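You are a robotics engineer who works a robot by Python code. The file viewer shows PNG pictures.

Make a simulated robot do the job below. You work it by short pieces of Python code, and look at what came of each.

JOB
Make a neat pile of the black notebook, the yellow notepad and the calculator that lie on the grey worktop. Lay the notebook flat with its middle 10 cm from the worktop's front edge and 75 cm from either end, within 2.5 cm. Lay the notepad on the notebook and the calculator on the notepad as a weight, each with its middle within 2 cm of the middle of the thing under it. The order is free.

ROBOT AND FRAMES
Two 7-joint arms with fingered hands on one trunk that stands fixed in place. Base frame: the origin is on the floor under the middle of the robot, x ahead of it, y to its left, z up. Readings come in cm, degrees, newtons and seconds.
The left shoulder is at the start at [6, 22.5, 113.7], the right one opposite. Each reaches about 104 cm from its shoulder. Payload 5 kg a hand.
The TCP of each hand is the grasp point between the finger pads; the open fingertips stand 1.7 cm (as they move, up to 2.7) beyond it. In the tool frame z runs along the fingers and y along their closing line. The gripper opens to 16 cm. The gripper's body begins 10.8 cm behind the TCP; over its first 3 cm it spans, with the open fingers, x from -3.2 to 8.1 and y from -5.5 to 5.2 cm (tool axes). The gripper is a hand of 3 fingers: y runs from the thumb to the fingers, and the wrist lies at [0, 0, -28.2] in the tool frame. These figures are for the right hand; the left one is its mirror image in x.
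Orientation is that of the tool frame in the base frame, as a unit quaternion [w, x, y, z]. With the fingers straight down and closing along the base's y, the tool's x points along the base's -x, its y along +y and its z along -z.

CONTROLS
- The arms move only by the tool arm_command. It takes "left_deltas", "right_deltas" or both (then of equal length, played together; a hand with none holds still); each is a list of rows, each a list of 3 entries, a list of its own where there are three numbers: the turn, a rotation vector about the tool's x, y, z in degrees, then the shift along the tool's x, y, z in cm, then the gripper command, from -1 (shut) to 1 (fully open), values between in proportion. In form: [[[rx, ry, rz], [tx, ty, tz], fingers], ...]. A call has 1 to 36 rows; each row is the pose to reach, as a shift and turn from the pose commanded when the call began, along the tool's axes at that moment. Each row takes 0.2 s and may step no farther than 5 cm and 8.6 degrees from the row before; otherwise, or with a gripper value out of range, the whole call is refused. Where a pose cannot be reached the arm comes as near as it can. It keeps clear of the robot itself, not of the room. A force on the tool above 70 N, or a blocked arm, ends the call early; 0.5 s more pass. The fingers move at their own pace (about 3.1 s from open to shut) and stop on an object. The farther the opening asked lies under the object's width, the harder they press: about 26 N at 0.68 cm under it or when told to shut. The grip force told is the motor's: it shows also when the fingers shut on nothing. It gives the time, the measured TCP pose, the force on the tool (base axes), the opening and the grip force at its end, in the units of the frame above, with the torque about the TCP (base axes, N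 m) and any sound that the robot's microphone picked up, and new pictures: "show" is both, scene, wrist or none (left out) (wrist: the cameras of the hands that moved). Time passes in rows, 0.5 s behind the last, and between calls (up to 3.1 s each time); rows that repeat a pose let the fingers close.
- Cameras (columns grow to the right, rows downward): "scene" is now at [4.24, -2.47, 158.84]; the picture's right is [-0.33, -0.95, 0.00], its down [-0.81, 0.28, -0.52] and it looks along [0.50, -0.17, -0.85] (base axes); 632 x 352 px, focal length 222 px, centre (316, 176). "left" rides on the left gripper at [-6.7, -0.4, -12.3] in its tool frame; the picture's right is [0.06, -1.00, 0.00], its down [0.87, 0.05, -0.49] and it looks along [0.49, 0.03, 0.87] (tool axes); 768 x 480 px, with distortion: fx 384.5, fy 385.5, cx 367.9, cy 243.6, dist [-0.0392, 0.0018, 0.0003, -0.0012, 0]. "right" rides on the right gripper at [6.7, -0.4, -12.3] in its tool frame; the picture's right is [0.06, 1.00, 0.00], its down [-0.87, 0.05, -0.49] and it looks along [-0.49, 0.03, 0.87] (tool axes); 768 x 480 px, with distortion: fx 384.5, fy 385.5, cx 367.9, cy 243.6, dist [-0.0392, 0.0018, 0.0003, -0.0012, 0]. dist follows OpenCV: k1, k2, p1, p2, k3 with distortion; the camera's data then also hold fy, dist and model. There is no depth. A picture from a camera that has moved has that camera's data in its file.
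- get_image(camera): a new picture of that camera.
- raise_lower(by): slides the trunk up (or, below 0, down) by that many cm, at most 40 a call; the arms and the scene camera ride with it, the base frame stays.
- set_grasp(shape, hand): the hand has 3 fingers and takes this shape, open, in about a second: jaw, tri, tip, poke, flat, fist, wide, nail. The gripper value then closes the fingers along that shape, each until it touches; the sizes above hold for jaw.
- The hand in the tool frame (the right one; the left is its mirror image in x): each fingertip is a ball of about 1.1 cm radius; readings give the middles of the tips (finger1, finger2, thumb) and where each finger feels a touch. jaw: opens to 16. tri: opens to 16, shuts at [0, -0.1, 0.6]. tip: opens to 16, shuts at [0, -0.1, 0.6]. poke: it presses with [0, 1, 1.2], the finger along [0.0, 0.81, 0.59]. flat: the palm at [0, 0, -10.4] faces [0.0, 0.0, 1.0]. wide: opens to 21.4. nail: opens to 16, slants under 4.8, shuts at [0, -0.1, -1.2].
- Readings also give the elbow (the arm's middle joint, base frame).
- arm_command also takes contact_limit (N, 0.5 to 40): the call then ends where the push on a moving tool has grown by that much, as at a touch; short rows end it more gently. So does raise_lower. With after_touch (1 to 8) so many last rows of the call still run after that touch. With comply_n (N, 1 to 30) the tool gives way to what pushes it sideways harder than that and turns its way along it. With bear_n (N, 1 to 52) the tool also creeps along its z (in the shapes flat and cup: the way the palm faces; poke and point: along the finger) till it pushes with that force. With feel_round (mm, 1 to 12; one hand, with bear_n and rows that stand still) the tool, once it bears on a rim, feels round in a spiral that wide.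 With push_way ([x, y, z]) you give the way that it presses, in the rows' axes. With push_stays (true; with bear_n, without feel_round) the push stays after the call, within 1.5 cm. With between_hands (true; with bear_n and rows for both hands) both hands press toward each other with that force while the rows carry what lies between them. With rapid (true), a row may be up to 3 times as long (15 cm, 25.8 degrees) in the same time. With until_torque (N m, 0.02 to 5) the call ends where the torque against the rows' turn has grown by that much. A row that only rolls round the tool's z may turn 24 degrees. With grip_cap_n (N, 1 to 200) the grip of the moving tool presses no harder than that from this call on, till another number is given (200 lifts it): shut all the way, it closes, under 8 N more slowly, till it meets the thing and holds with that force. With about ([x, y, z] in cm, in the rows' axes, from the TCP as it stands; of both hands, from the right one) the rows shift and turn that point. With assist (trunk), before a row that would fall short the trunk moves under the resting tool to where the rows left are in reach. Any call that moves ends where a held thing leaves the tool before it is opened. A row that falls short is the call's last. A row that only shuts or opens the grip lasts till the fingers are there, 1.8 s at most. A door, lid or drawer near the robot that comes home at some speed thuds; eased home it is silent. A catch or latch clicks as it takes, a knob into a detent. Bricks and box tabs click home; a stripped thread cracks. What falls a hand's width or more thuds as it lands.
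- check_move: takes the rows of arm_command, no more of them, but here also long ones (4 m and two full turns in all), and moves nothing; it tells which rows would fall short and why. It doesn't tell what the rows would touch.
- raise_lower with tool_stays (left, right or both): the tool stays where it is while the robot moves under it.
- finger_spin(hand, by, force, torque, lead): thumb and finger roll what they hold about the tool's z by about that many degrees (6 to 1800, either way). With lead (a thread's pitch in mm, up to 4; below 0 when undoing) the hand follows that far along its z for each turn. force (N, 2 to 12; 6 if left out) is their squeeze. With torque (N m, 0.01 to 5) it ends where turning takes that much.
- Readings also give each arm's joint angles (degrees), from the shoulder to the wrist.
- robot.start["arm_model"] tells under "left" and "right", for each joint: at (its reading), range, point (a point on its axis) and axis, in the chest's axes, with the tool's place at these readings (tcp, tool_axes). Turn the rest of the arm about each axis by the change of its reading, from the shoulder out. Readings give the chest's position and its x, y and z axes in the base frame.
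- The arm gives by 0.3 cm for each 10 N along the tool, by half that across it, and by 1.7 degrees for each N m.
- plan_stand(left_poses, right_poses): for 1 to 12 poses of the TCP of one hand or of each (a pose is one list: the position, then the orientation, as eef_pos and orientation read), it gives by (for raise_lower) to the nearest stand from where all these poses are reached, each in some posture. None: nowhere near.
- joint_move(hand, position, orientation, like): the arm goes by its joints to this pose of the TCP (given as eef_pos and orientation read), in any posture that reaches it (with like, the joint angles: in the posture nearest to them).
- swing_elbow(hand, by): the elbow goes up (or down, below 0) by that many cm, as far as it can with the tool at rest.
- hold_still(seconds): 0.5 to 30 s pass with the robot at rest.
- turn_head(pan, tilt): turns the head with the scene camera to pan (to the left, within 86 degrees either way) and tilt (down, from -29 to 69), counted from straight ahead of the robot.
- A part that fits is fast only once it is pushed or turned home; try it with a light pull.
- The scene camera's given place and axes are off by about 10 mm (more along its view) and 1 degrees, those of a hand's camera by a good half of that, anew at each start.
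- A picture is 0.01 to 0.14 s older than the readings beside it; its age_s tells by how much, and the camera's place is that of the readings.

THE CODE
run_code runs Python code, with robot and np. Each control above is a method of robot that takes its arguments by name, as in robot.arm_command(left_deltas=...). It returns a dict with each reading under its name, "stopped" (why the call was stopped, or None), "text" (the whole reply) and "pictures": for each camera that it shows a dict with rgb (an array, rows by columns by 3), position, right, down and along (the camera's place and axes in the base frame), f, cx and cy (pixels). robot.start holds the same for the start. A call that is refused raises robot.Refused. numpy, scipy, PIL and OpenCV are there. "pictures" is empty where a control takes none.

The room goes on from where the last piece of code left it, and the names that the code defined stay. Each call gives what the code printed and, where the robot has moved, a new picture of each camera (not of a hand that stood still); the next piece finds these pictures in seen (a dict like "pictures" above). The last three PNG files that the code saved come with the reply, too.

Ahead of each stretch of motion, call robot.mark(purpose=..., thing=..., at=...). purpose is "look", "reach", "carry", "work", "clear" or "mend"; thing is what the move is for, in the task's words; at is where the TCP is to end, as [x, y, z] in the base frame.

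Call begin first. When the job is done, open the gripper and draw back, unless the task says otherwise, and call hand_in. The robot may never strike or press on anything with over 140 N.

Request:
begin()

```text
The code runs in /workdir/runs/start0.
t: 0.0
left_eef_pos: [53.89, 34.21, 119.76]
left_orientation: [0.0, 0.0, 1.0, 0.0]
left_contact_force: [-0.3, 0.3, 0.1]
left_torque: [0.0, 0.02, 0.0]
left_finger_gap: 15.98
left_gripper_force: 0.0
left_shape: jaw
left_fingertips: [[-1.49, 9.08, 0.6], [1.53, 9.07, 0.62], [0.03, -9.23, 0.51]]
left_joint angles: [-1.7, 12.4, -1.0, 87.3, -49.7, 97.3, 64.4]
left_elbow: [18.41, 35.61, 150.09]
right_eef_pos: [57.59, -19.83, 112.55]
right_orientation: [-0.001, 0.002, 1.0, 0.001]
right_contact_force: [0.4, -0.4, 0.1]
right_torque: [-0.01, 0.0, -0.01]
right_finger_gap: 16.01
right_gripper_force: 0.0
right_shape: jaw
right_fingertips: [[1.51, 9.04, 0.74], [-1.46, 9.03, 0.72], [-0.05, -9.17, 0.53]]
right_joint angles: [-6.1, 23.0, 9.0, 91.5, -49.1, 86.3, -91.9]
right_elbow: [25.24, -32.29, 147.46]
trunk travel left (down, up): [-52.5, 6.5]
chest position: [-0.03, -0.05, 113.64]
chest axes: [[1.0, 0.0, -0.0001], [0.0, 1.0, 0.0], [0.0001, 0.0, 1.0]]
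head pan, tilt: [-19.0, 58.4]
at 0 s; pictures: scene, right, left
```

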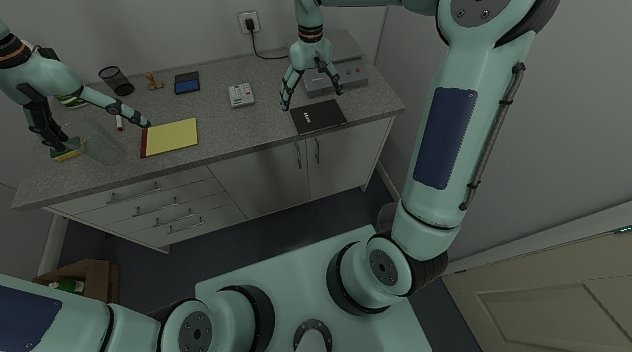

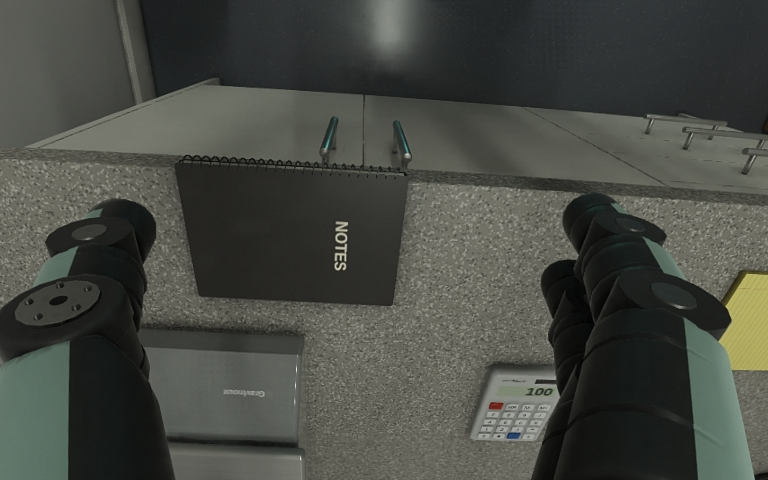

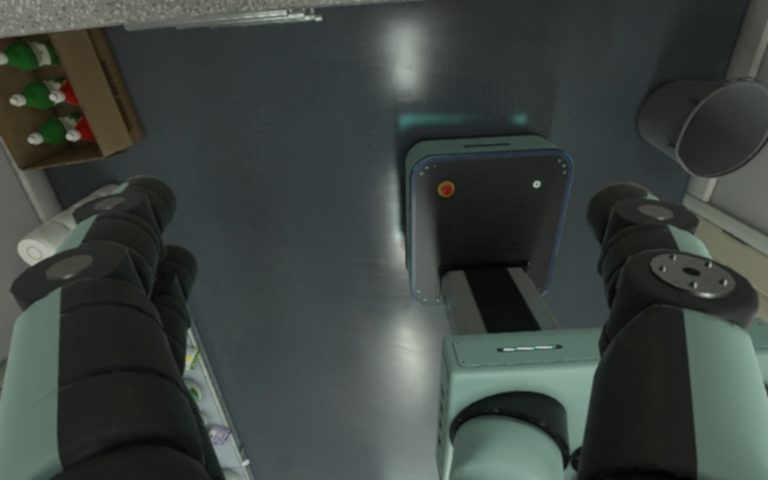

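```python
import numpy as np, cv2
from PIL import Image
S=robot.start
for k,v in S.items():
    if k not in('pictures','text'): print(k,v)
for k,p in S['pictures'].items():
    print(k,{a:b for a,b in p.items() if a!='rgb'})
    im=Image.fromarray(p['rgb']); im.save(f'{k}0.png')
im=Image.fromarray(S['pictures']['scene']['rgb']).crop((0,0,430,260)).resize((1720,1040),Image.BICUBIC); im.save('s_big.png')
im=Image.fromarray(S['pictures']['right']['rgb']).resize((1536,960),Image.BICUBIC); im.save('r_big.png')
```

```text
stopped None
t 0.0
left_eef_pos [53.89, 34.21, 119.76]
left_orientation [0.0, 0.0, 1.0, 0.0]
left_contact_force [-0.3, 0.3, 0.1]
left_torque [0.0, 0.02, 0.0]
left_finger_gap 15.98
left_gripper_force 0.0
left_shape jaw
left_fingertips [[-1.49, 9.08, 0.6], [1.53, 9.07, 0.62], [0.03, -9.23, 0.51]]
left_joint angles [-1.7, 12.4, -1.0, 87.3, -49.7, 97.3, 64.4]
left_elbow [18.41, 35.61, 150.09]
right_eef_pos [57.59, -19.83, 112.55]
right_orientation [-0.001, 0.002, 1.0, 0.001]
right_contact_force [0.4, -0.4, 0.1]
right_torque [-0.01, 0.0, -0.01]
right_finger_gap 16.01
right_gripper_force 0.0
right_shape jaw
right_fingertips [[1.51, 9.04, 0.74], [-1.46, 9.03, 0.72], [-0.05, -9.17, 0.53]]
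right_joint angles [-6.1, 23.0, 9.0, 91.5, -49.1, 86.3, -91.9]
right_elbow [25.24, -32.29, 147.46]
trunk travel left (down, up) [-52.5, 6.5]
chest position [-0.03, -0.05, 113.64]
chest axes [[1.0, 0.0, -0.0001], [0.0, 1.0, 0.0], [0.0001, 0.0, 1.0]]
head pan, tilt [-19.0, 58.4]
arm_model {'left': {'at': [-1.72, 12.37, -1.0, 87.35, -49.72, 97.34, 64.39], 'range': [[-129.0, 129.0], [-84.0, 118.0], [-147.0, 147.0], [2.0, 147.0], [-164.0, 164.0], [-164.0, 164.0], [-172.0, 172.0]], 'point': [[5.99, 16.62, -16.03], [5.99, 22.48, 0.01], [8.57, 26.44, 11.09], [18.39, 35.36, 36.19], [30.19, 35.87, 38.05], [53.87, 34.2, 34.35], [53.87, 34.2, 27.35]], 'axis': [[-0.0001, 0.3429, 0.9394], [0.03, 0.939, -0.3427], [-0.2141, -0.3289, -0.9198], [0.013, 0.9406, -0.3393], [-0.9856, 0.0692, 0.1543], [-0.3743, 0.7808, 0.5002], [-0.0001, -0.0001, 1.0]], 'slides': [False, False, False, False, False, False, False], 'tcp': [53.88, 34.21, 6.17], 'tool_axes': [[-1.0, 0.0, -0.0001], [0.0, 1.0, 0.0001], [0.0001, 0.0001, -1.0]]}, 'right': {'at': [-6.1, 23.01, 8.99, 91.45, -49.12, 86.28, -91.87], 'range': [[-129.0, 129.0], [-84.0, 118.0], [-147.0, 147.0], [2.0, 147.0], [-164.0, 164.0], [-164.0, 164.0], [-172.0, 172.0]], 'point': [[5.99, -16.63, -16.03], [5.99, -22.49, 0.01], [10.67, -25.82, 10.6], [25.05, -32.16, 34.24], [36.57, -28.95, 34.25], [57.65, -19.92, 27.08], [57.65, -19.91, 20.08]], 'axis': [[0.0001, 0.3429, -0.9394], [-0.1063, 0.934, 0.341], [0.3886, -0.2766, 0.8789], [-0.248, 0.8873, 0.3889], [0.8773, 0.376, -0.2984], [0.0292, 0.8658, -0.4996], [0.0003, 0.0007, -1.0]], 'slides': [False, False, False, False, False, False, False], 'tcp': [57.66, -19.9, -1.09], 'tool_axes': [[-1.0, 0.0009, -0.0003], [0.0009, 1.0, 0.0007], [0.0003, 0.0007, -1.0]]}}
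scene {'position': array([  4.24,  -2.47, 158.84]), 'right': array([-3.251e-01, -9.457e-01,  1.000e-04]), 'down': array([-0.8057,  0.277 , -0.5236]), 'along': array([ 0.4951, -0.1703, -0.852 ]), 'f': 222.5, 'cx': 316.0, 'cy': 176.0, 'age_s': 0.051}
right {'position': array([ 50.94, -20.45, 124.87]), 'right': array([-6.180e-02,  9.981e-01,  1.000e-04]), 'down': array([0.8691, 0.0537, 0.4916]), 'along': array([ 0.4907,  0.0305, -0.8709]), 'f': 384.5, 'cx': 367.9, 'cy': 243.6, 'fy': 385.5, 'dist': array([-0.0392,  0.0018,  0.0003, -0.0012,  0.    ]), 'model': 'radial', 'age_s': 0.046}
left {'position': array([ 60.61,  33.79, 132.13]), 'right': array([-6.130e-02, -9.982e-01, -4.000e-04]), 'down': array([-0.8701,  0.0533,  0.49  ]), 'along': array([-0.4891,  0.0304, -0.8717]), 'f': 384.5, 'cx': 367.9, 'cy': 243.6, 'fy': 385.5, 'dist': array([-0.0392,  0.0018,  0.0003, -0.0012,  0.    ]), 'model': 'radial', 'age_s': 0.032}
at 0 s; pictures: left0.png, s_big.png, r_big.png
```

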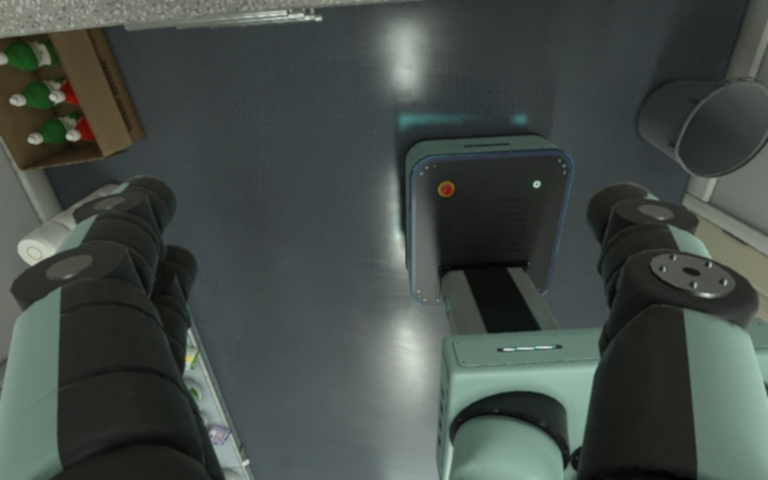

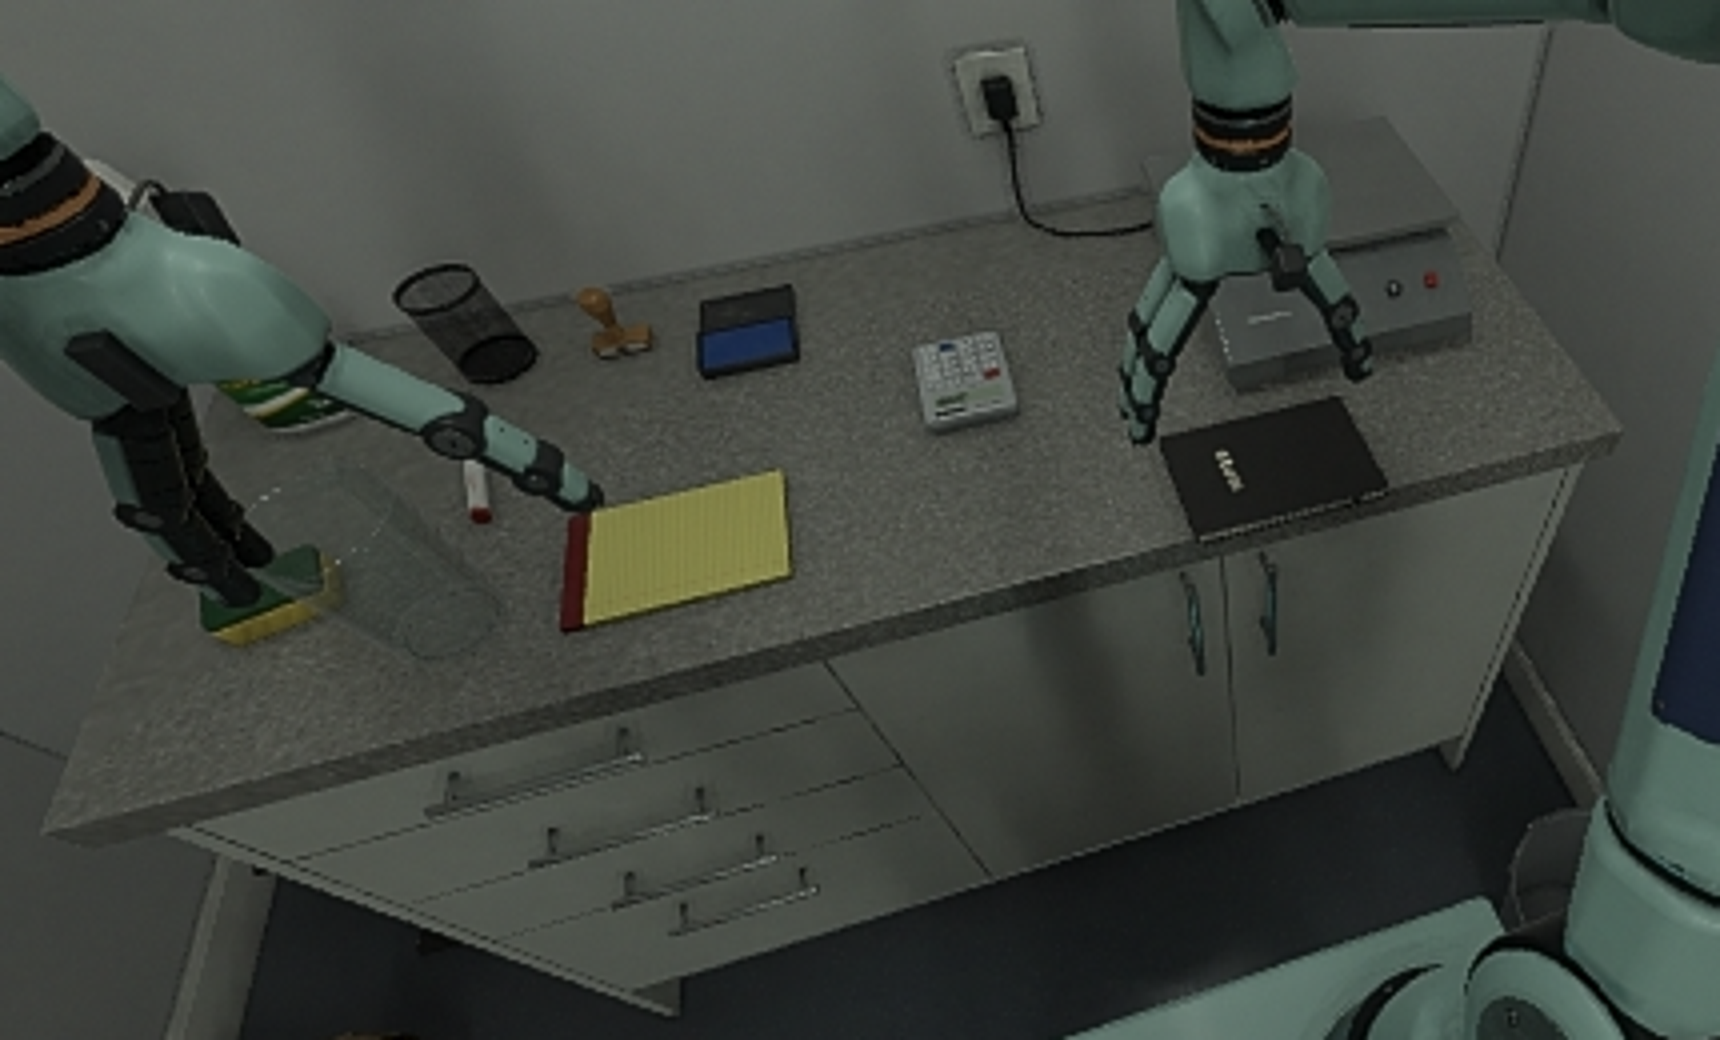

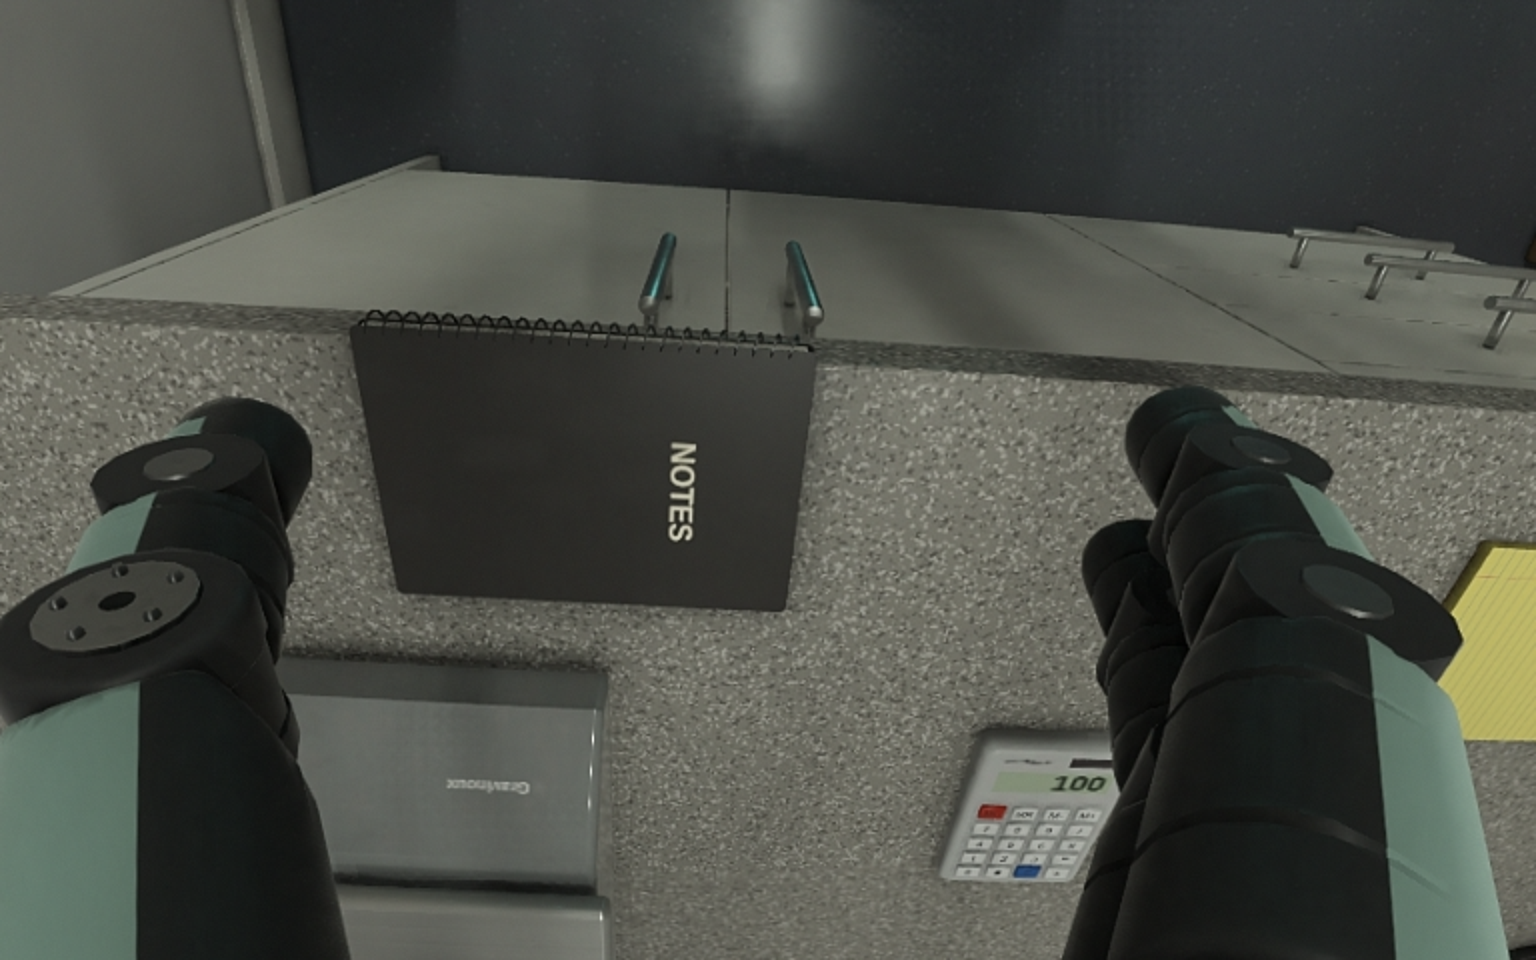

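```python
from scipy.spatial.transform import Rotation as Rot
def ray(p,u,v):
    if 'dist' in p:
        K=np.array([[p['f'],0,p['cx']],[0,p['fy'],p['cy']],[0,0,1.]])
        x,y=cv2.undistortPoints(np.array([[[u,v]]],float),K,np.array(p['dist'],float))[0,0]
    else:
        x=(u-p['cx'])/p['f']; y=(v-p['cy'])/p['f']
    d=np.array(p['along'])+x*np.array(p['right'])+y*np.array(p['down'])
    return np.array(p['position'],float),d/np.linalg.norm(d)
def onz(p,u,v,z):
    o,d=ray(p,u,v); return o+d*(z-o[2])/d[2]
def tri(*obs):
    A=np.zeros((3,3));b=np.zeros(3);rs=[]
    for p,u,v in obs:
        o,d=ray(p,u,v);M=np.eye(3)-np.outer(d,d);A+=M;b+=M@o;rs.append((o,M))
    X=np.linalg.solve(A,b)
    return X,[round(float(np.linalg.norm(M@(X-o))),2) for o,M in rs]
def proj(p,X):
    X=np.atleast_2d(np.array(X,float))-np.array(p['position'])
    c=np.stack([X@p['right'],X@p['down'],X@p['along']],1)
    if 'dist' in p:
        K=np.array([[p['f'],0,p['cx']],[0,p['fy'],p['cy']],[0,0,1.]])
        return cv2.projectPoints(c,np.zeros(3),np.zeros(3),K,np.array(p['dist'],float))[0][:,0]
    return np.stack([p['cx']+p['f']*c[:,0]/c[:,2],p['cy']+p['f']*c[:,1]/c[:,2]],1)
np.set_printoptions(precision=2,suppress=True)
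s0=S['pictures']['scene'];r0=S['pictures']['right'];l0=S['pictures']['left']
sb=lambda u,v:(s0,u/4-.5,v/4-.5)
rb=lambda u,v:(r0,u/2-.5,v/2-.5)
for n,a,b in [('nb far left',(1162,437),(785,610)),('nb far right',(1338,397),(400,592)),('nb near right',(1390,490),(355,327)),('nb near left',(1199,535),(815,350)),('calc red',(991,372),(991,812)),('calc blue',(949,346),(1027,872)),('pad near right',(790,573),(1490,546))]:
    print(n,*tri(sb(*a),rb(*b)))
def crop(p,box,k,name):
    im=Image.fromarray(p['rgb']).crop(box); im.resize((im.width*k,im.height*k),Image.BICUBIC).save(name)
crop(s0,(120,60,280,180),10,'a.png')
crop(s0,(270,70,430,190),10,'b.png')
```

```text
nb far left [ 75.59 -16.11  94.4 ] [0.65, 0.65]
nb far right [ 71.88 -33.58  98.33] [0.13, 0.13]
nb near right [ 61.4  -35.26  94.67] [0.09, 0.09]
nb near left [ 61.77 -16.02  94.25] [0.6, 0.6]
calc red [93.9  -0.77 92.2 ] [0.96, 0.96]
calc blue [99.89  3.12 92.37] [0.9, 0.9]
pad near right [71.49 22.53 91.8 ] [0.84, 0.84]
at 0 s; pictures: a.png, b.png
```

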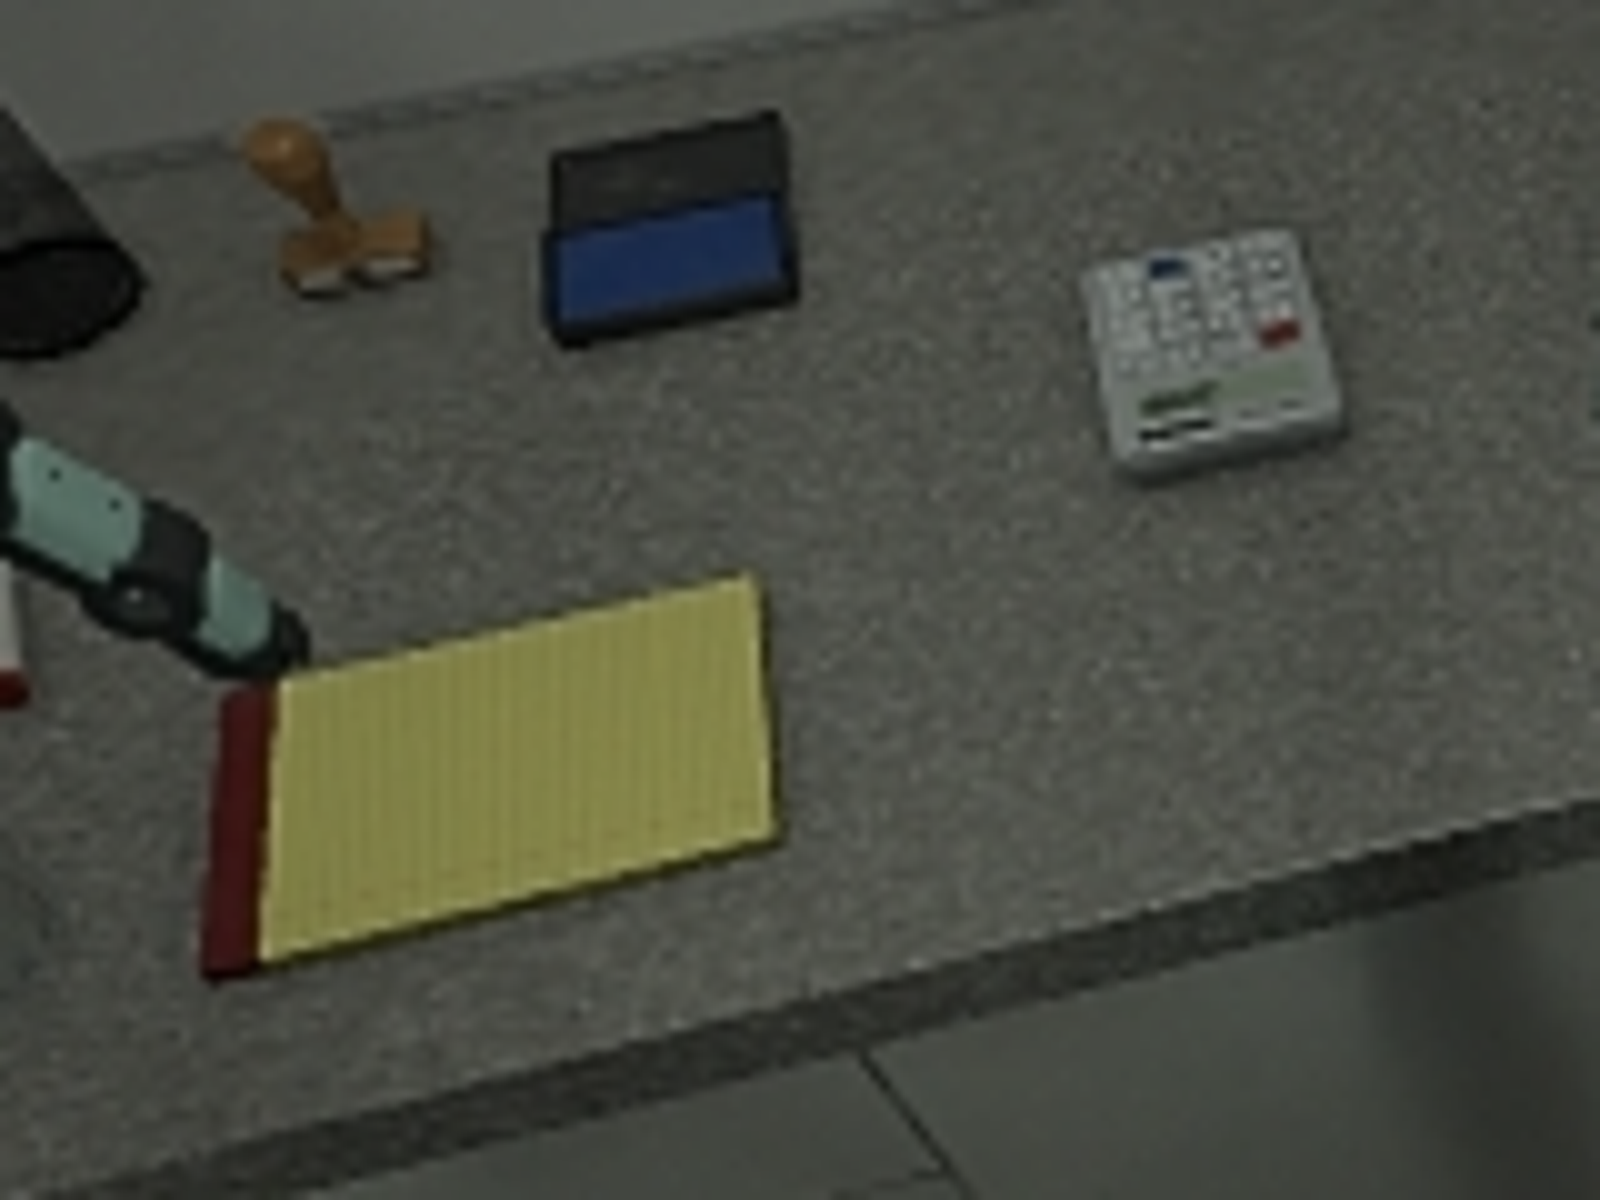

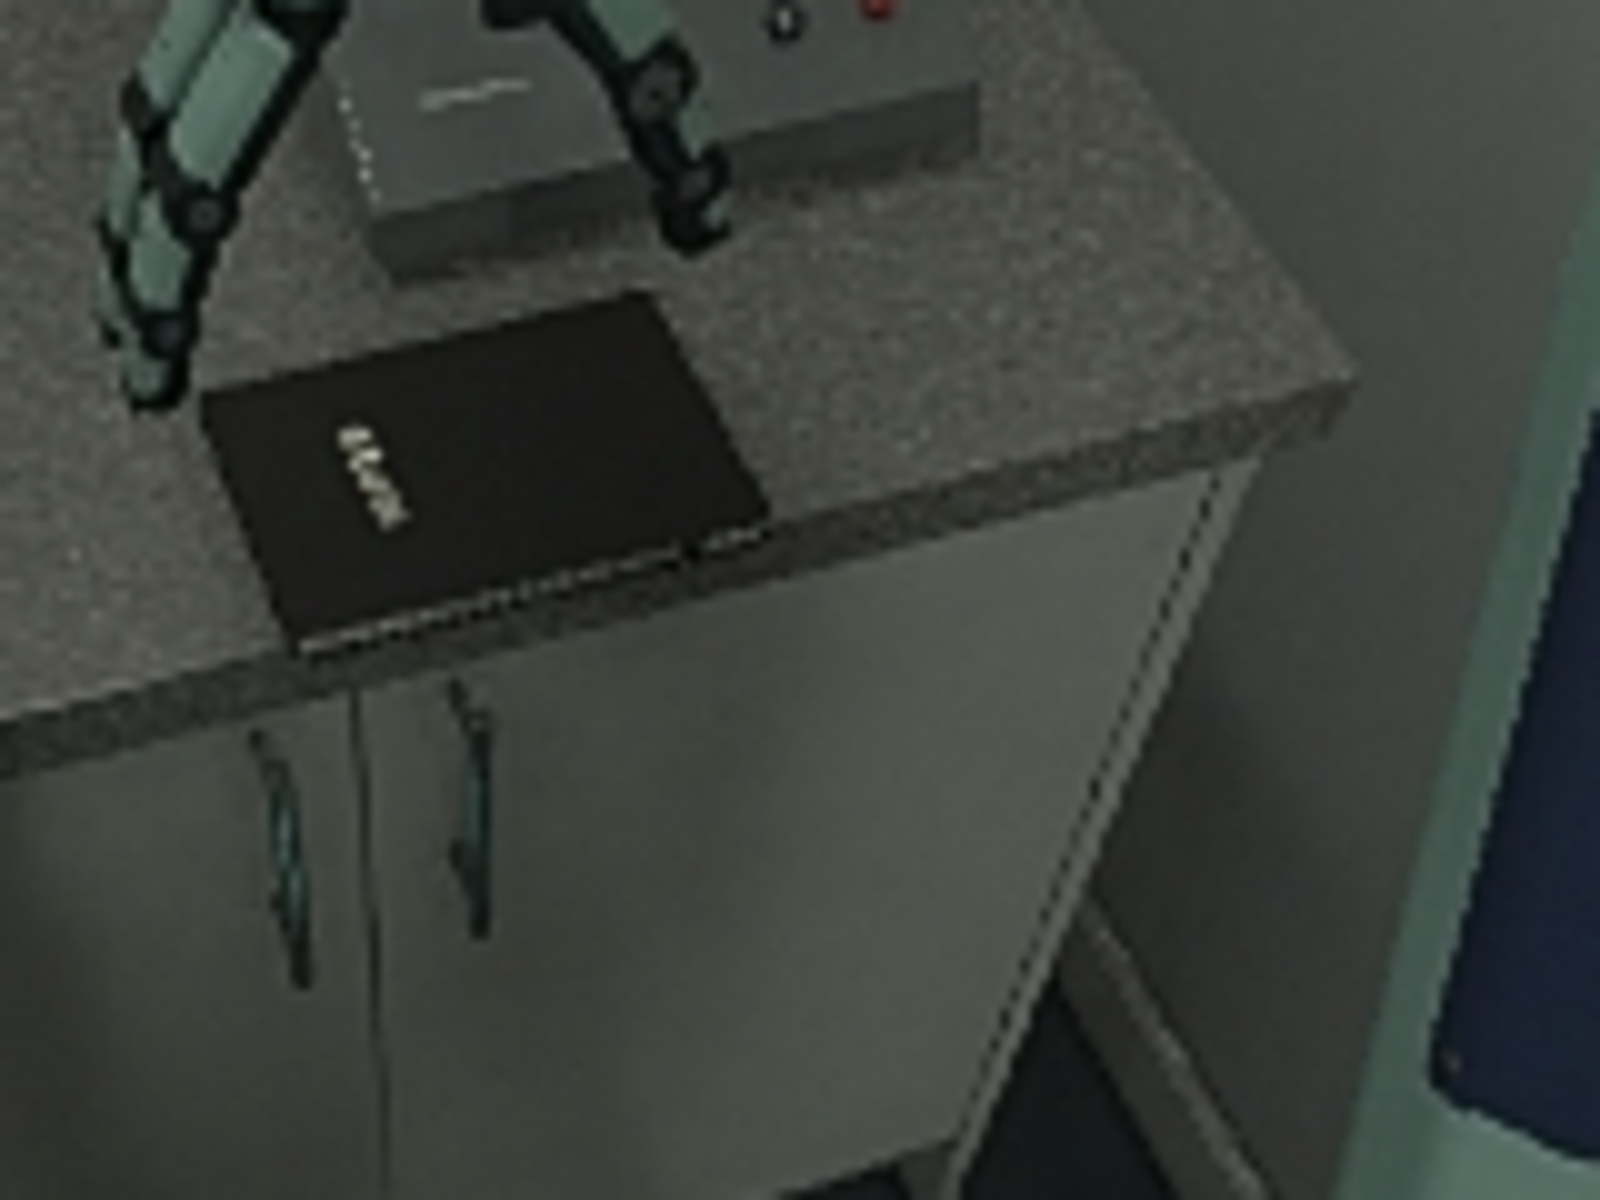

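```python
crop(s0,(0,160,80,230),16,'a.png')
A=lambda u,v:(s0,120+u/10-.5,60+v/10-.5)
B=lambda u,v:(s0,270+u/10-.5,70+v/10-.5)
for z in (88,90,91,92,93,94):
    cr=onz(*B(1358,376),z);cl=onz(*sb(42,830),z)
    print(z,'ends',cr,cl,np.linalg.norm(cr-cl))
    print('  nb scene',*[onz(*B(*q),z+1)[:2] for q in [(198,398),(648,289),(772,520),(298,642)]])
    print('  nb right',*[onz(*rb(*q),z+1)[:2] for q in [(785,610),(398,592),(353,327),(815,352)]])
    print('  edge right',*[onz(*rb(*q),z)[:2] for q in [(20,318),(340,338),(830,365),(1120,386),(1500,410)]])
    print('  edge left',*[onz(l0,*q,z)[:2] for q in [(2,37),(100,28),(200,19),(300,9)]])
    print('  pad',*[onz(*A(*q),z+1)[:2] for q in [(222,692),(755,572),(776,832),(202,968)]])
    print('  calc',*[onz(*A(*q),z+2)[:2] for q in [(1080,268),(1295,225),(1345,405),(1118,462)]])
```

```text
88 ends [ 67.31 -67.75  88.  ] [67.79 87.04 88.  ] 154.7858987802443
  nb scene [ 82.18 -16.52] [ 82.42 -38.43] [ 66.73 -38.04] [ 66.67 -16.58]
  nb right [ 79.17 -15.85] [ 79.3  -38.51] [ 63.38 -38.26] [ 63.32 -15.85]
  edge right [ 64.11 -55.85] [ 64.34 -39.51] [ 64.3  -14.89] [64.43  0.29] [64.28 21.94]
  edge left [62.96 72.07] [62.79 61.17] [62.73 50.6 ] [62.87 40.4 ]
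  pad [91.08 45.77] [91.15 24.01] [75.5  24.03] [75.67 45.59]
  calc [106.19   7.65] [106.1   -2.75] [92.28 -2.61] [91.81  7.78]
90 ends [ 65.53 -65.9   90.  ] [66.   84.51 90.  ] 150.4158846983628
  nb scene [ 79.95 -16.12] [ 80.19 -37.4 ] [ 64.94 -37.02] [ 64.89 -16.17]
  nb right [ 77.6  -16.11] [ 77.72 -37.5 ] [ 62.69 -37.26] [ 62.63 -16.11]
  edge right [ 63.39 -53.93] [ 63.61 -38.48] [ 63.57 -15.19] [63.7  -0.84] [63.56 19.65]
  edge left [62.86 70.33] [62.69 59.93] [62.63 49.84] [62.76 40.1 ]
  pad [88.59 44.39] [88.66 23.25] [73.46 23.27] [73.62 44.22]
  calc [103.23   7.35] [103.14  -2.74] [89.72 -2.61] [89.27  7.48]
91 ends [ 64.64 -64.98  91.  ] [65.1  83.25 91.  ] 148.230877657422
  nb scene [ 78.83 -15.92] [ 79.07 -36.89] [ 64.05 -36.52] [ 63.99 -15.97]
  nb right [ 76.81 -16.24] [ 76.93 -37.  ] [ 62.34 -36.77] [ 62.28 -16.24]
  edge right [ 63.04 -52.97] [ 63.25 -37.96] [ 63.21 -15.34] [63.34 -1.4 ] [63.2 18.5]
  edge left [62.8  69.46] [62.64 59.3 ] [62.58 49.46] [62.71 39.95]
  pad [87.35 43.7 ] [87.41 22.87] [72.44 22.9 ] [72.6  43.53]
  calc [101.75   7.2 ] [101.66  -2.74] [88.44 -2.61] [87.99  7.33]
92 ends [ 63.74 -64.06  92.  ] [64.21 81.99 92.  ] 146.04587061648127
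  nb scene [ 77.71 -15.72] [ 77.95 -36.37] [ 63.15 -36.01] [ 63.1  -15.77]
  nb right [ 76.02 -16.37] [ 76.14 -36.49] [ 61.99 -36.27] [ 61.94 -16.37]
  edge right [ 62.68 -52.01] [ 62.88 -37.44] [ 62.85 -15.49] [62.97 -1.96] [62.84 17.35]
  edge left [62.75 68.6 ] [62.6  58.68] [62.54 49.07] [62.66 39.8 ]
  pad [86.1  43.01] [86.17 22.49] [71.42 22.52] [71.58 42.84]
  calc [100.27   7.06] [100.18  -2.73] [87.16 -2.6 ] [86.72  7.18]
93 ends [ 62.85 -63.14  93.  ] [63.31 80.72 93.  ] 143.86086357554046
  nb scene [ 76.6  -15.52] [ 76.83 -35.86] [ 62.26 -35.5 ] [ 62.2  -15.57]
  nb right [ 75.24 -16.49] [ 75.35 -35.99] [ 61.65 -35.77] [ 61.59 -16.49]
  edge right [ 62.32 -51.05] [ 62.52 -36.93] [ 62.49 -15.65] [62.6  -2.52] [62.47 16.2 ]
  edge left [62.7  67.73] [62.55 58.06] [62.49 48.69] [62.61 39.65]
  pad [84.86 42.31] [84.93 22.12] [70.4  22.14] [70.55 42.15]
  calc [98.78  6.91] [98.7  -2.73] [85.88 -2.6 ] [85.45  7.03]
94 ends [ 61.96 -62.22  94.  ] [62.41 79.46 94.  ] 141.6758565345997
  nb scene [ 75.48 -15.32] [ 75.71 -35.34] [ 61.36 -34.99] [ 61.31 -15.36]
  nb right [ 74.45 -16.62] [ 74.56 -35.49] [ 61.3  -35.28] [ 61.25 -16.62]
  edge right [ 61.97 -50.09] [ 62.16 -36.41] [ 62.12 -15.8 ] [62.24 -3.09] [62.11 15.05]
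  edge left [62.64 66.86] [62.5  57.44] [62.44 48.31] [62.56 39.5 ]
  pad [83.62 41.62] [83.68 21.74] [69.38 21.76] [69.53 41.47]
  calc [97.3   6.76] [97.22 -2.72] [84.6 -2.6] [84.18  6.88]
at 0 s; pictures: a.png
```

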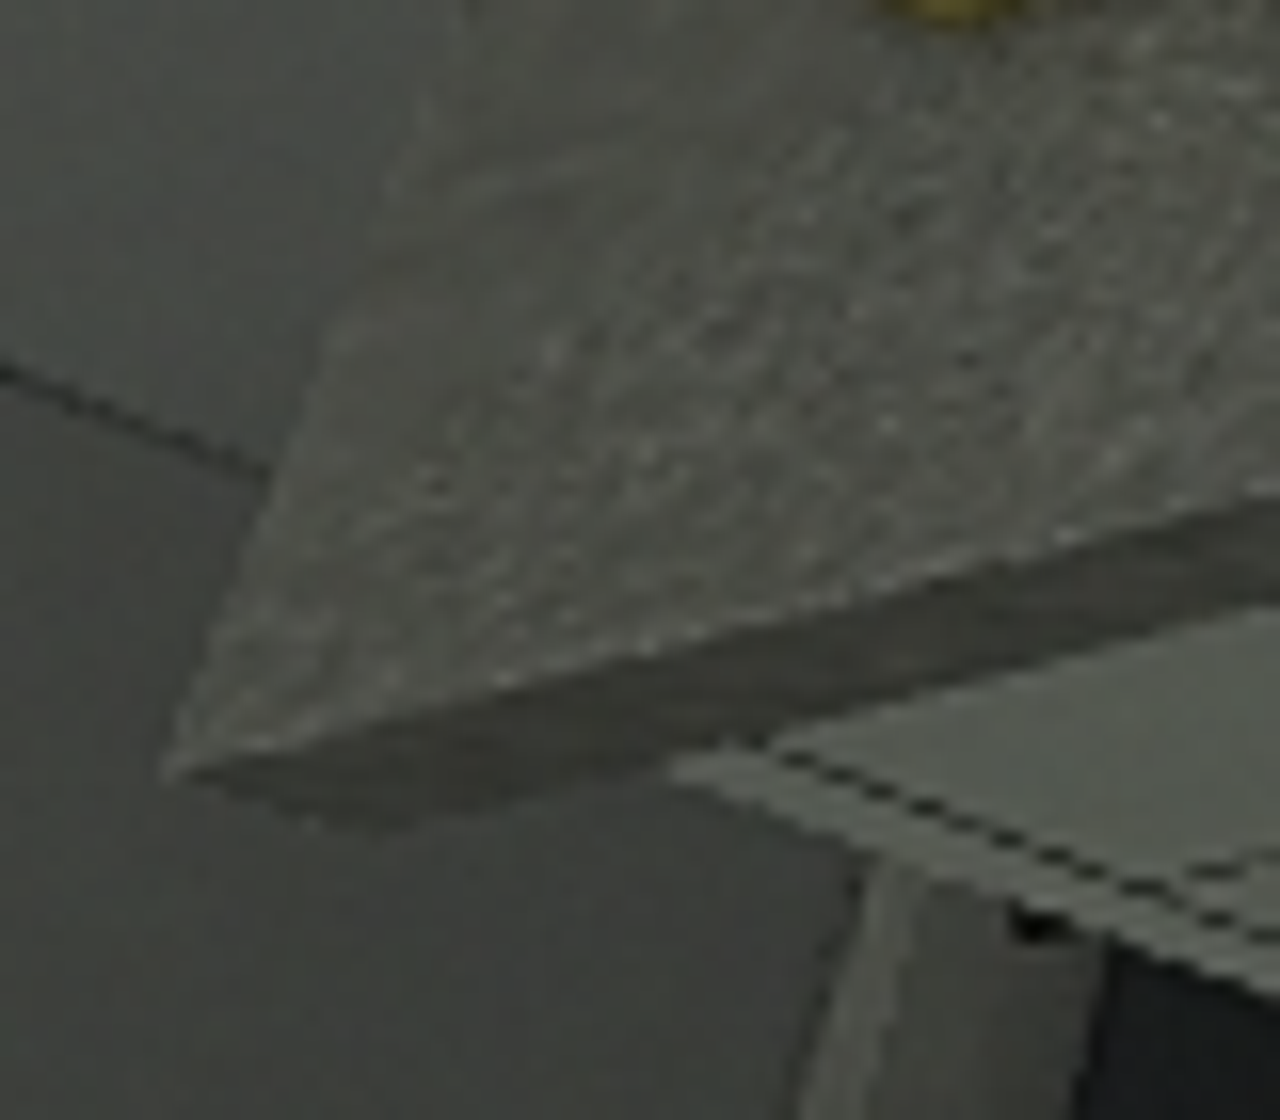

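```python
r1=robot.get_image(camera='right'); print(r1.keys() if isinstance(r1,dict) else type(r1))
crop(r0,(688,255,768,385),10,'a.png')
def cropg(p,box,k,name,g=0.6):
    a=(255*(p['rgb']/255.)**g).astype(np.uint8)
    im=Image.fromarray(a).crop(box); im.resize((im.width*k,im.height*k),Image.BICUBIC).save(name)
cropg(r0,(160,135,430,215),6,'b.png')
cropg(r0,(450,345,580,455),10,'c.png',1)
```

```text
dict_keys(['stopped', 'text', 'taken', 'pictures'])
at 0 s; pictures: a.png, b.png, c.png
```

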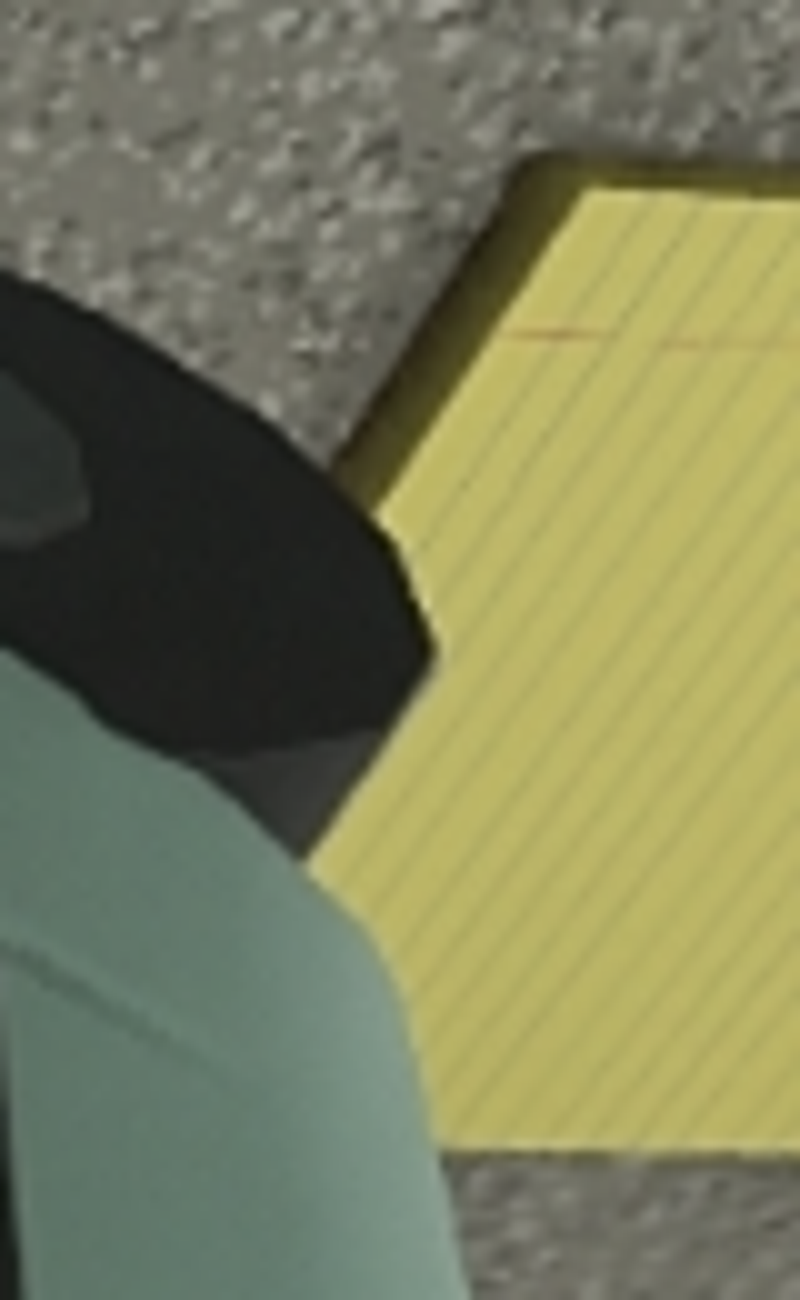

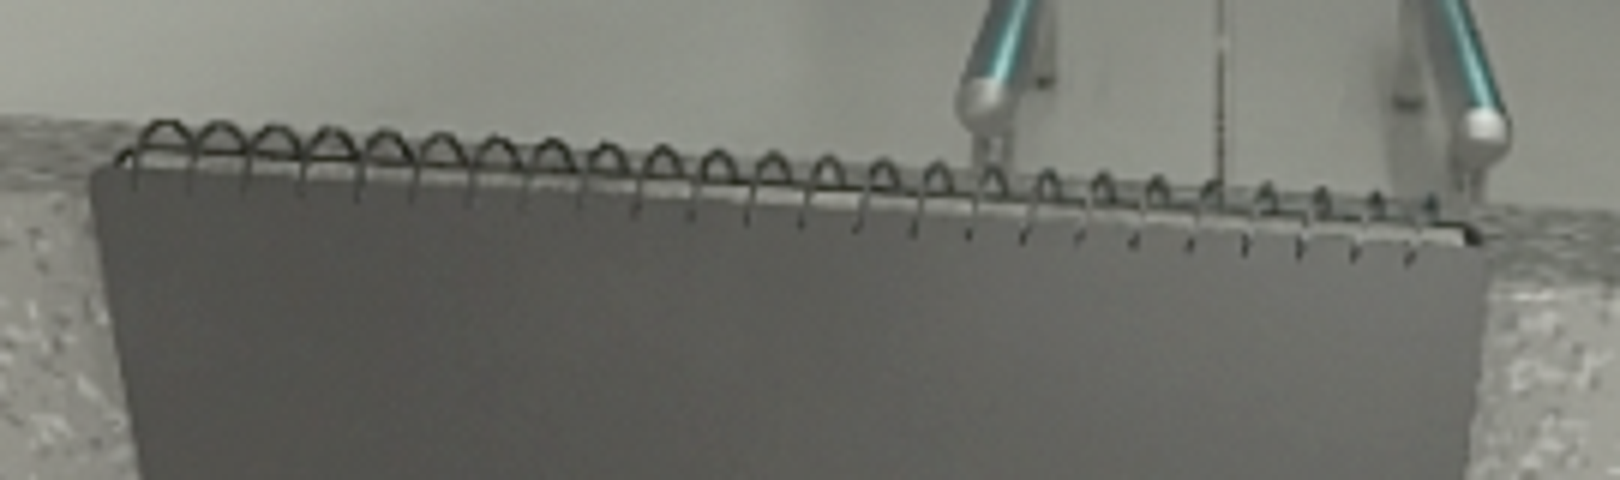

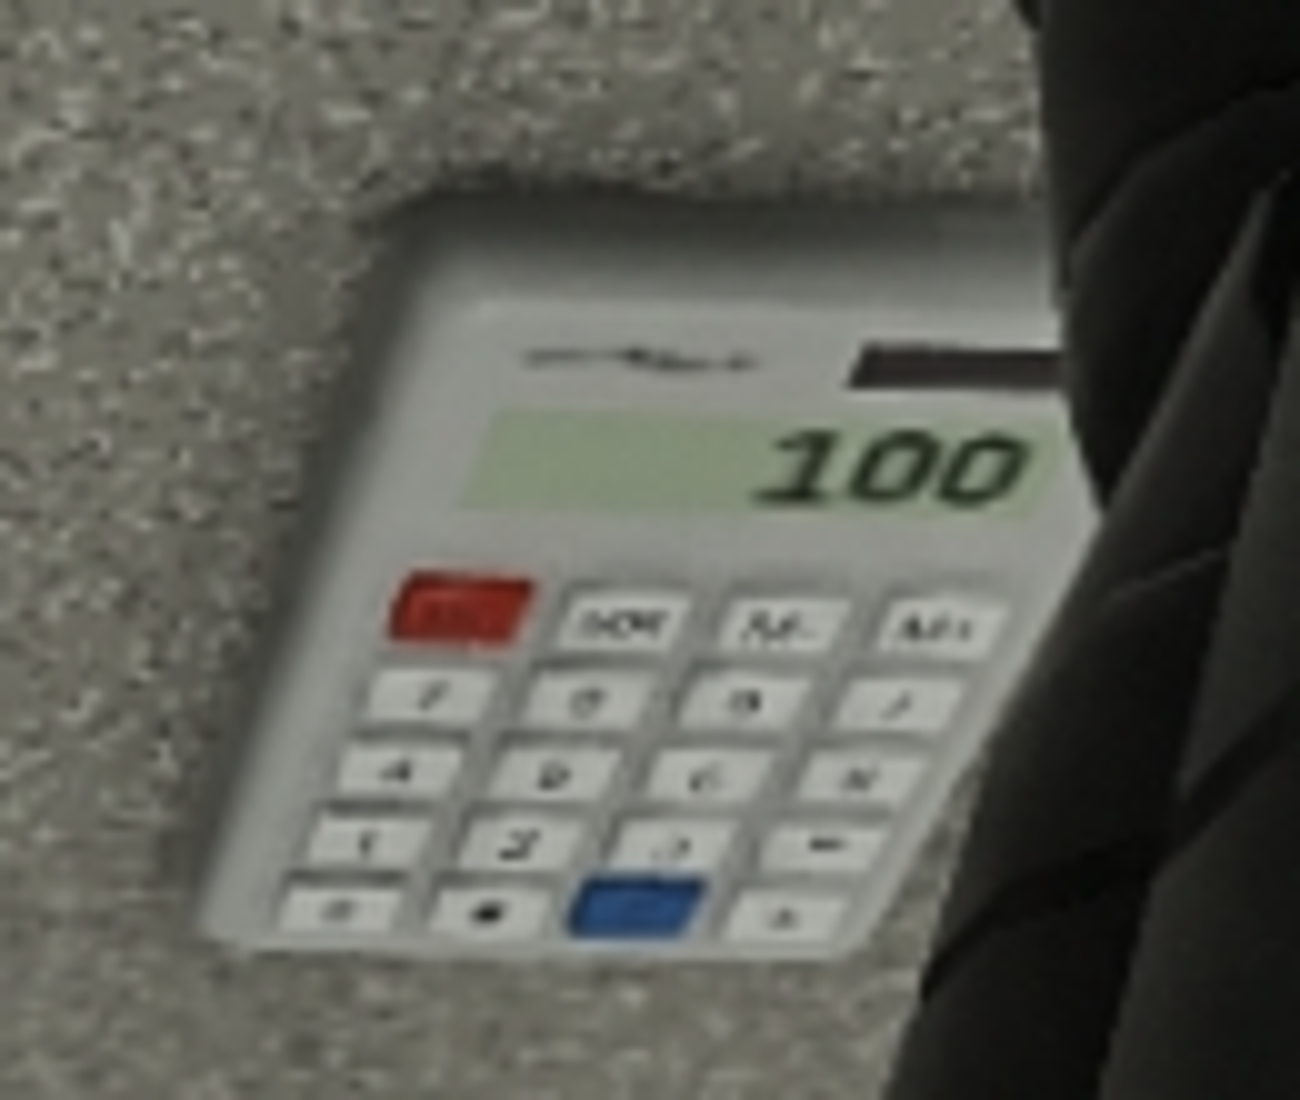

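```python
def height(p,top,bot,z0):
    b=onz(p,*bot,z0); o,d=ray(p,*top)
    t=((b-o)[:2]@d[:2])/(d[:2]@d[:2]); return b,o+t*d
f=lambda u,v:(688+u/10-.5,255+v/10-.5)
print('pad',*height(r0,f(585,190),f(528,152),90.2))
print('pad far edge',onz(r0,*f(600,1152),91.2))
f=lambda u,v:(160+u/6-.5,135+v/6-.5)
print('nb',onz(r0,*f(800,205),91.2),[onz(r0,*f(800,184),z) for z in (90,90.2,90.4)])
f=lambda u,v:(450+u/10-.5,345+v/10-.5)
print('calc',*height(r0,f(700,300),f(660,200),90.2))
print('calc corners',[onz(r0,*f(*q),92.2) for q in [(440,280),(205,950),(865,960)]])
print('scale',onz(*rb(608,668),90.2),onz(*rb(300,655),90.2))
print('scale top',[onz(*rb(606,708),z) for z in (93,94,95)])
print('glass',[onz(*sb(*q),90.2) for q in [(400,630),(497,610),(440,660),(450,585)]])
print('marker',onz(*sb(480,520),90.8))
def Rdown(yaw):  # yaw=0: start orientation
    return Rot.from_euler('z',yaw,degrees=True)*Rot.from_quat([0,1,0,0])
def wxyz(R):
    q=R.as_quat(); return [float(q[3]),float(q[0]),float(q[1]),float(q[2])]
for yaw in (90,-90):
    print(yaw,Rdown(yaw).as_matrix())
    print(robot.plan_stand(right_poses=[[70,-27,91.8]+wxyz(Rdown(yaw)),[73.3,9.3,91.8]+wxyz(Rdown(yaw))])['text'])
    print(robot.plan_stand(left_poses=[[79,33.5,91.8]+wxyz(Rdown(yaw)),[73.3,9.3,92.8]+wxyz(Rdown(yaw))])['text'])
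print(robot.plan_stand(right_poses=[[94,2.3,91.8]+wxyz(Rdown(0))])['text'])
print(robot.plan_stand(left_poses=[[94,2.3,91.8]+wxyz(Rdown(0))])['text'])
```

```text
pad [71.22 22.8  90.2 ] [71.22 22.81 90.98]
pad far edge [85.67 31.51 91.2 ]
nb [ 62.55 -26.55  91.2 ] [array([ 62.62, -26.76,  90.  ]), array([ 62.56, -26.72,  90.2 ]), array([ 62.49, -26.69,  90.4 ])]
calc [86.92  0.64 90.2 ] [86.93  0.61 91.82]
calc corners [array([86.32, -2.93, 92.2 ]), array([99.68, -3.15, 92.2 ]), array([99.57,  6.31, 92.2 ])]
scale [ 83.24 -26.16  90.2 ] [ 83.49 -44.6   90.2 ]
scale top [array([ 83.67, -25.88,  93.  ]), array([ 82.64, -25.71,  94.  ]), array([ 81.61, -25.54,  95.  ])]
glass [array([79.07, 59.27, 90.2 ]), array([78.69, 50.76, 90.2 ]), array([74.  , 55.19, 90.2 ]), array([83.59, 55.46, 90.2 ])]
marker [91.33 53.14 90.8 ]
90 [[-0. -1.  0.]
 [-1.  0.  0.]
 [-0.  0. -1.]]
by: None
by: None
-90 [[-0.  1.  0.]
 [ 1.  0.  0.]
 [ 0.  0. -1.]]
by: None
by: None
by: None
by: None
at 0 s; pictures: scene
```

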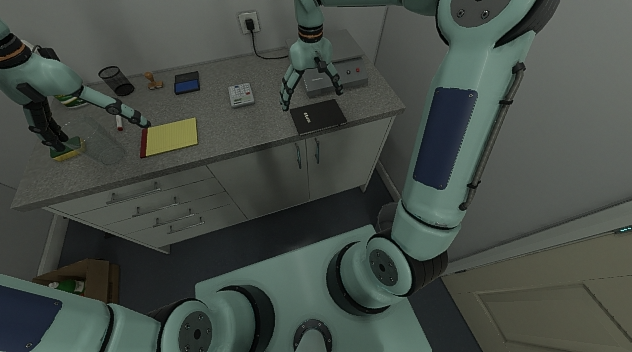

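```python
def Rt(yaw,tilt,az=0):
    # fingers lean outward toward azimuth az by tilt
    ax=Rot.from_euler('z',az,degrees=True).apply([0,-1,0])
    return Rot.from_rotvec(np.radians(tilt)*ax)*Rdown(yaw)
print(Rt(0,20).as_matrix())
def ps(hand,P,R):
    return robot.plan_stand(**{hand+'_poses':[list(map(float,P))+wxyz(R)]})['text'].replace('by: ','')
for hand,name,P in [('right','nb',[70,-27,91.8]),('right','tgt',[73.3,9.3,91.8]),('left','tgt',[73.3,9.3,92.8]),('left','pad',[78.5,33.3,91.8]),('left','calc',[93,2,91.8]),('right','calc',[93,2,91.8])]:
    for yaw in (90,-90,0,180):
        print(hand,name,yaw,[ps(hand,P,Rt(yaw,t)) for t in (0,5,10,20,30,40,50)])
```

```text
[[-0.94  0.    0.34]
 [ 0.    1.    0.  ]
 [-0.34  0.   -0.94]]
right nb 90 ['0.0', '0.0', '0.0', '0.0', '0.0', '0.0', '0.0']
right nb -90 ['0.0', '0.0', '0.0', '0.0', '0.0', '0.0', '0.0']
right nb 0 ['0.0', '0.0', '0.0', '0.0', '0.0', '0.0', '0.0']
right nb 180 ['0.0', '0.0', '0.0', '0.0', '0.0', '0.0', '0.0']
right tgt 90 ['None', 'None', '0.0', '0.0', '0.0', '0.0', '0.0']
right tgt -90 ['None', 'None', '0.0', '0.0', '0.0', '0.0', '0.0']
right tgt 0 ['None', 'None', '0.0', '0.0', '0.0', '0.0', '0.0']
right tgt 180 ['None', 'None', '0.0', '0.0', '0.0', '0.0', '0.0']
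left tgt 90 ['0.0', '0.0', '0.0', '0.0', '0.0', '0.0', '0.0']
left tgt -90 ['0.0', '0.0', '0.0', '0.0', '0.0', '0.0', '0.0']
left tgt 0 ['0.0', '0.0', '0.0', '0.0', '0.0', '0.0', '0.0']
left tgt 180 ['0.0', '0.0', '0.0', '0.0', '0.0', '0.0', '0.0']
left pad 90 ['None', '0.0', '0.0', '0.0', '0.0', '0.0', '0.0']
left pad -90 ['None', '0.0', '0.0', '0.0', '0.0', '0.0', '0.0']
left pad 0 ['None', '0.0', '0.0', '0.0', '0.0', '0.0', '0.0']
left pad 180 ['None', '0.0', '0.0', '0.0', '0.0', '0.0', '0.0']
left calc 90 ['None', 'None', 'None', 'None', 'None', '0.0', '0.0']
left calc -90 ['None', 'None', 'None', 'None', 'None', '0.0', '0.0']
left calc 0 ['None', 'None', 'None', 'None', 'None', '0.0', '0.0']
left calc 180 ['None', 'None', 'None', 'None', 'None', '0.0', '0.0']
right calc 90 ['None', 'None', 'None', 'None', 'None', 'None', '0.0']
right calc -90 ['None', 'None', 'None', 'None', 'None', 'None', '0.0']
right calc 0 ['None', 'None', 'None', 'None', 'None', 'None', '0.0']
right calc 180 ['None', 'None', 'None', 'None', 'None', 'None', '0.0']
at 0 s; pictures: scene
```

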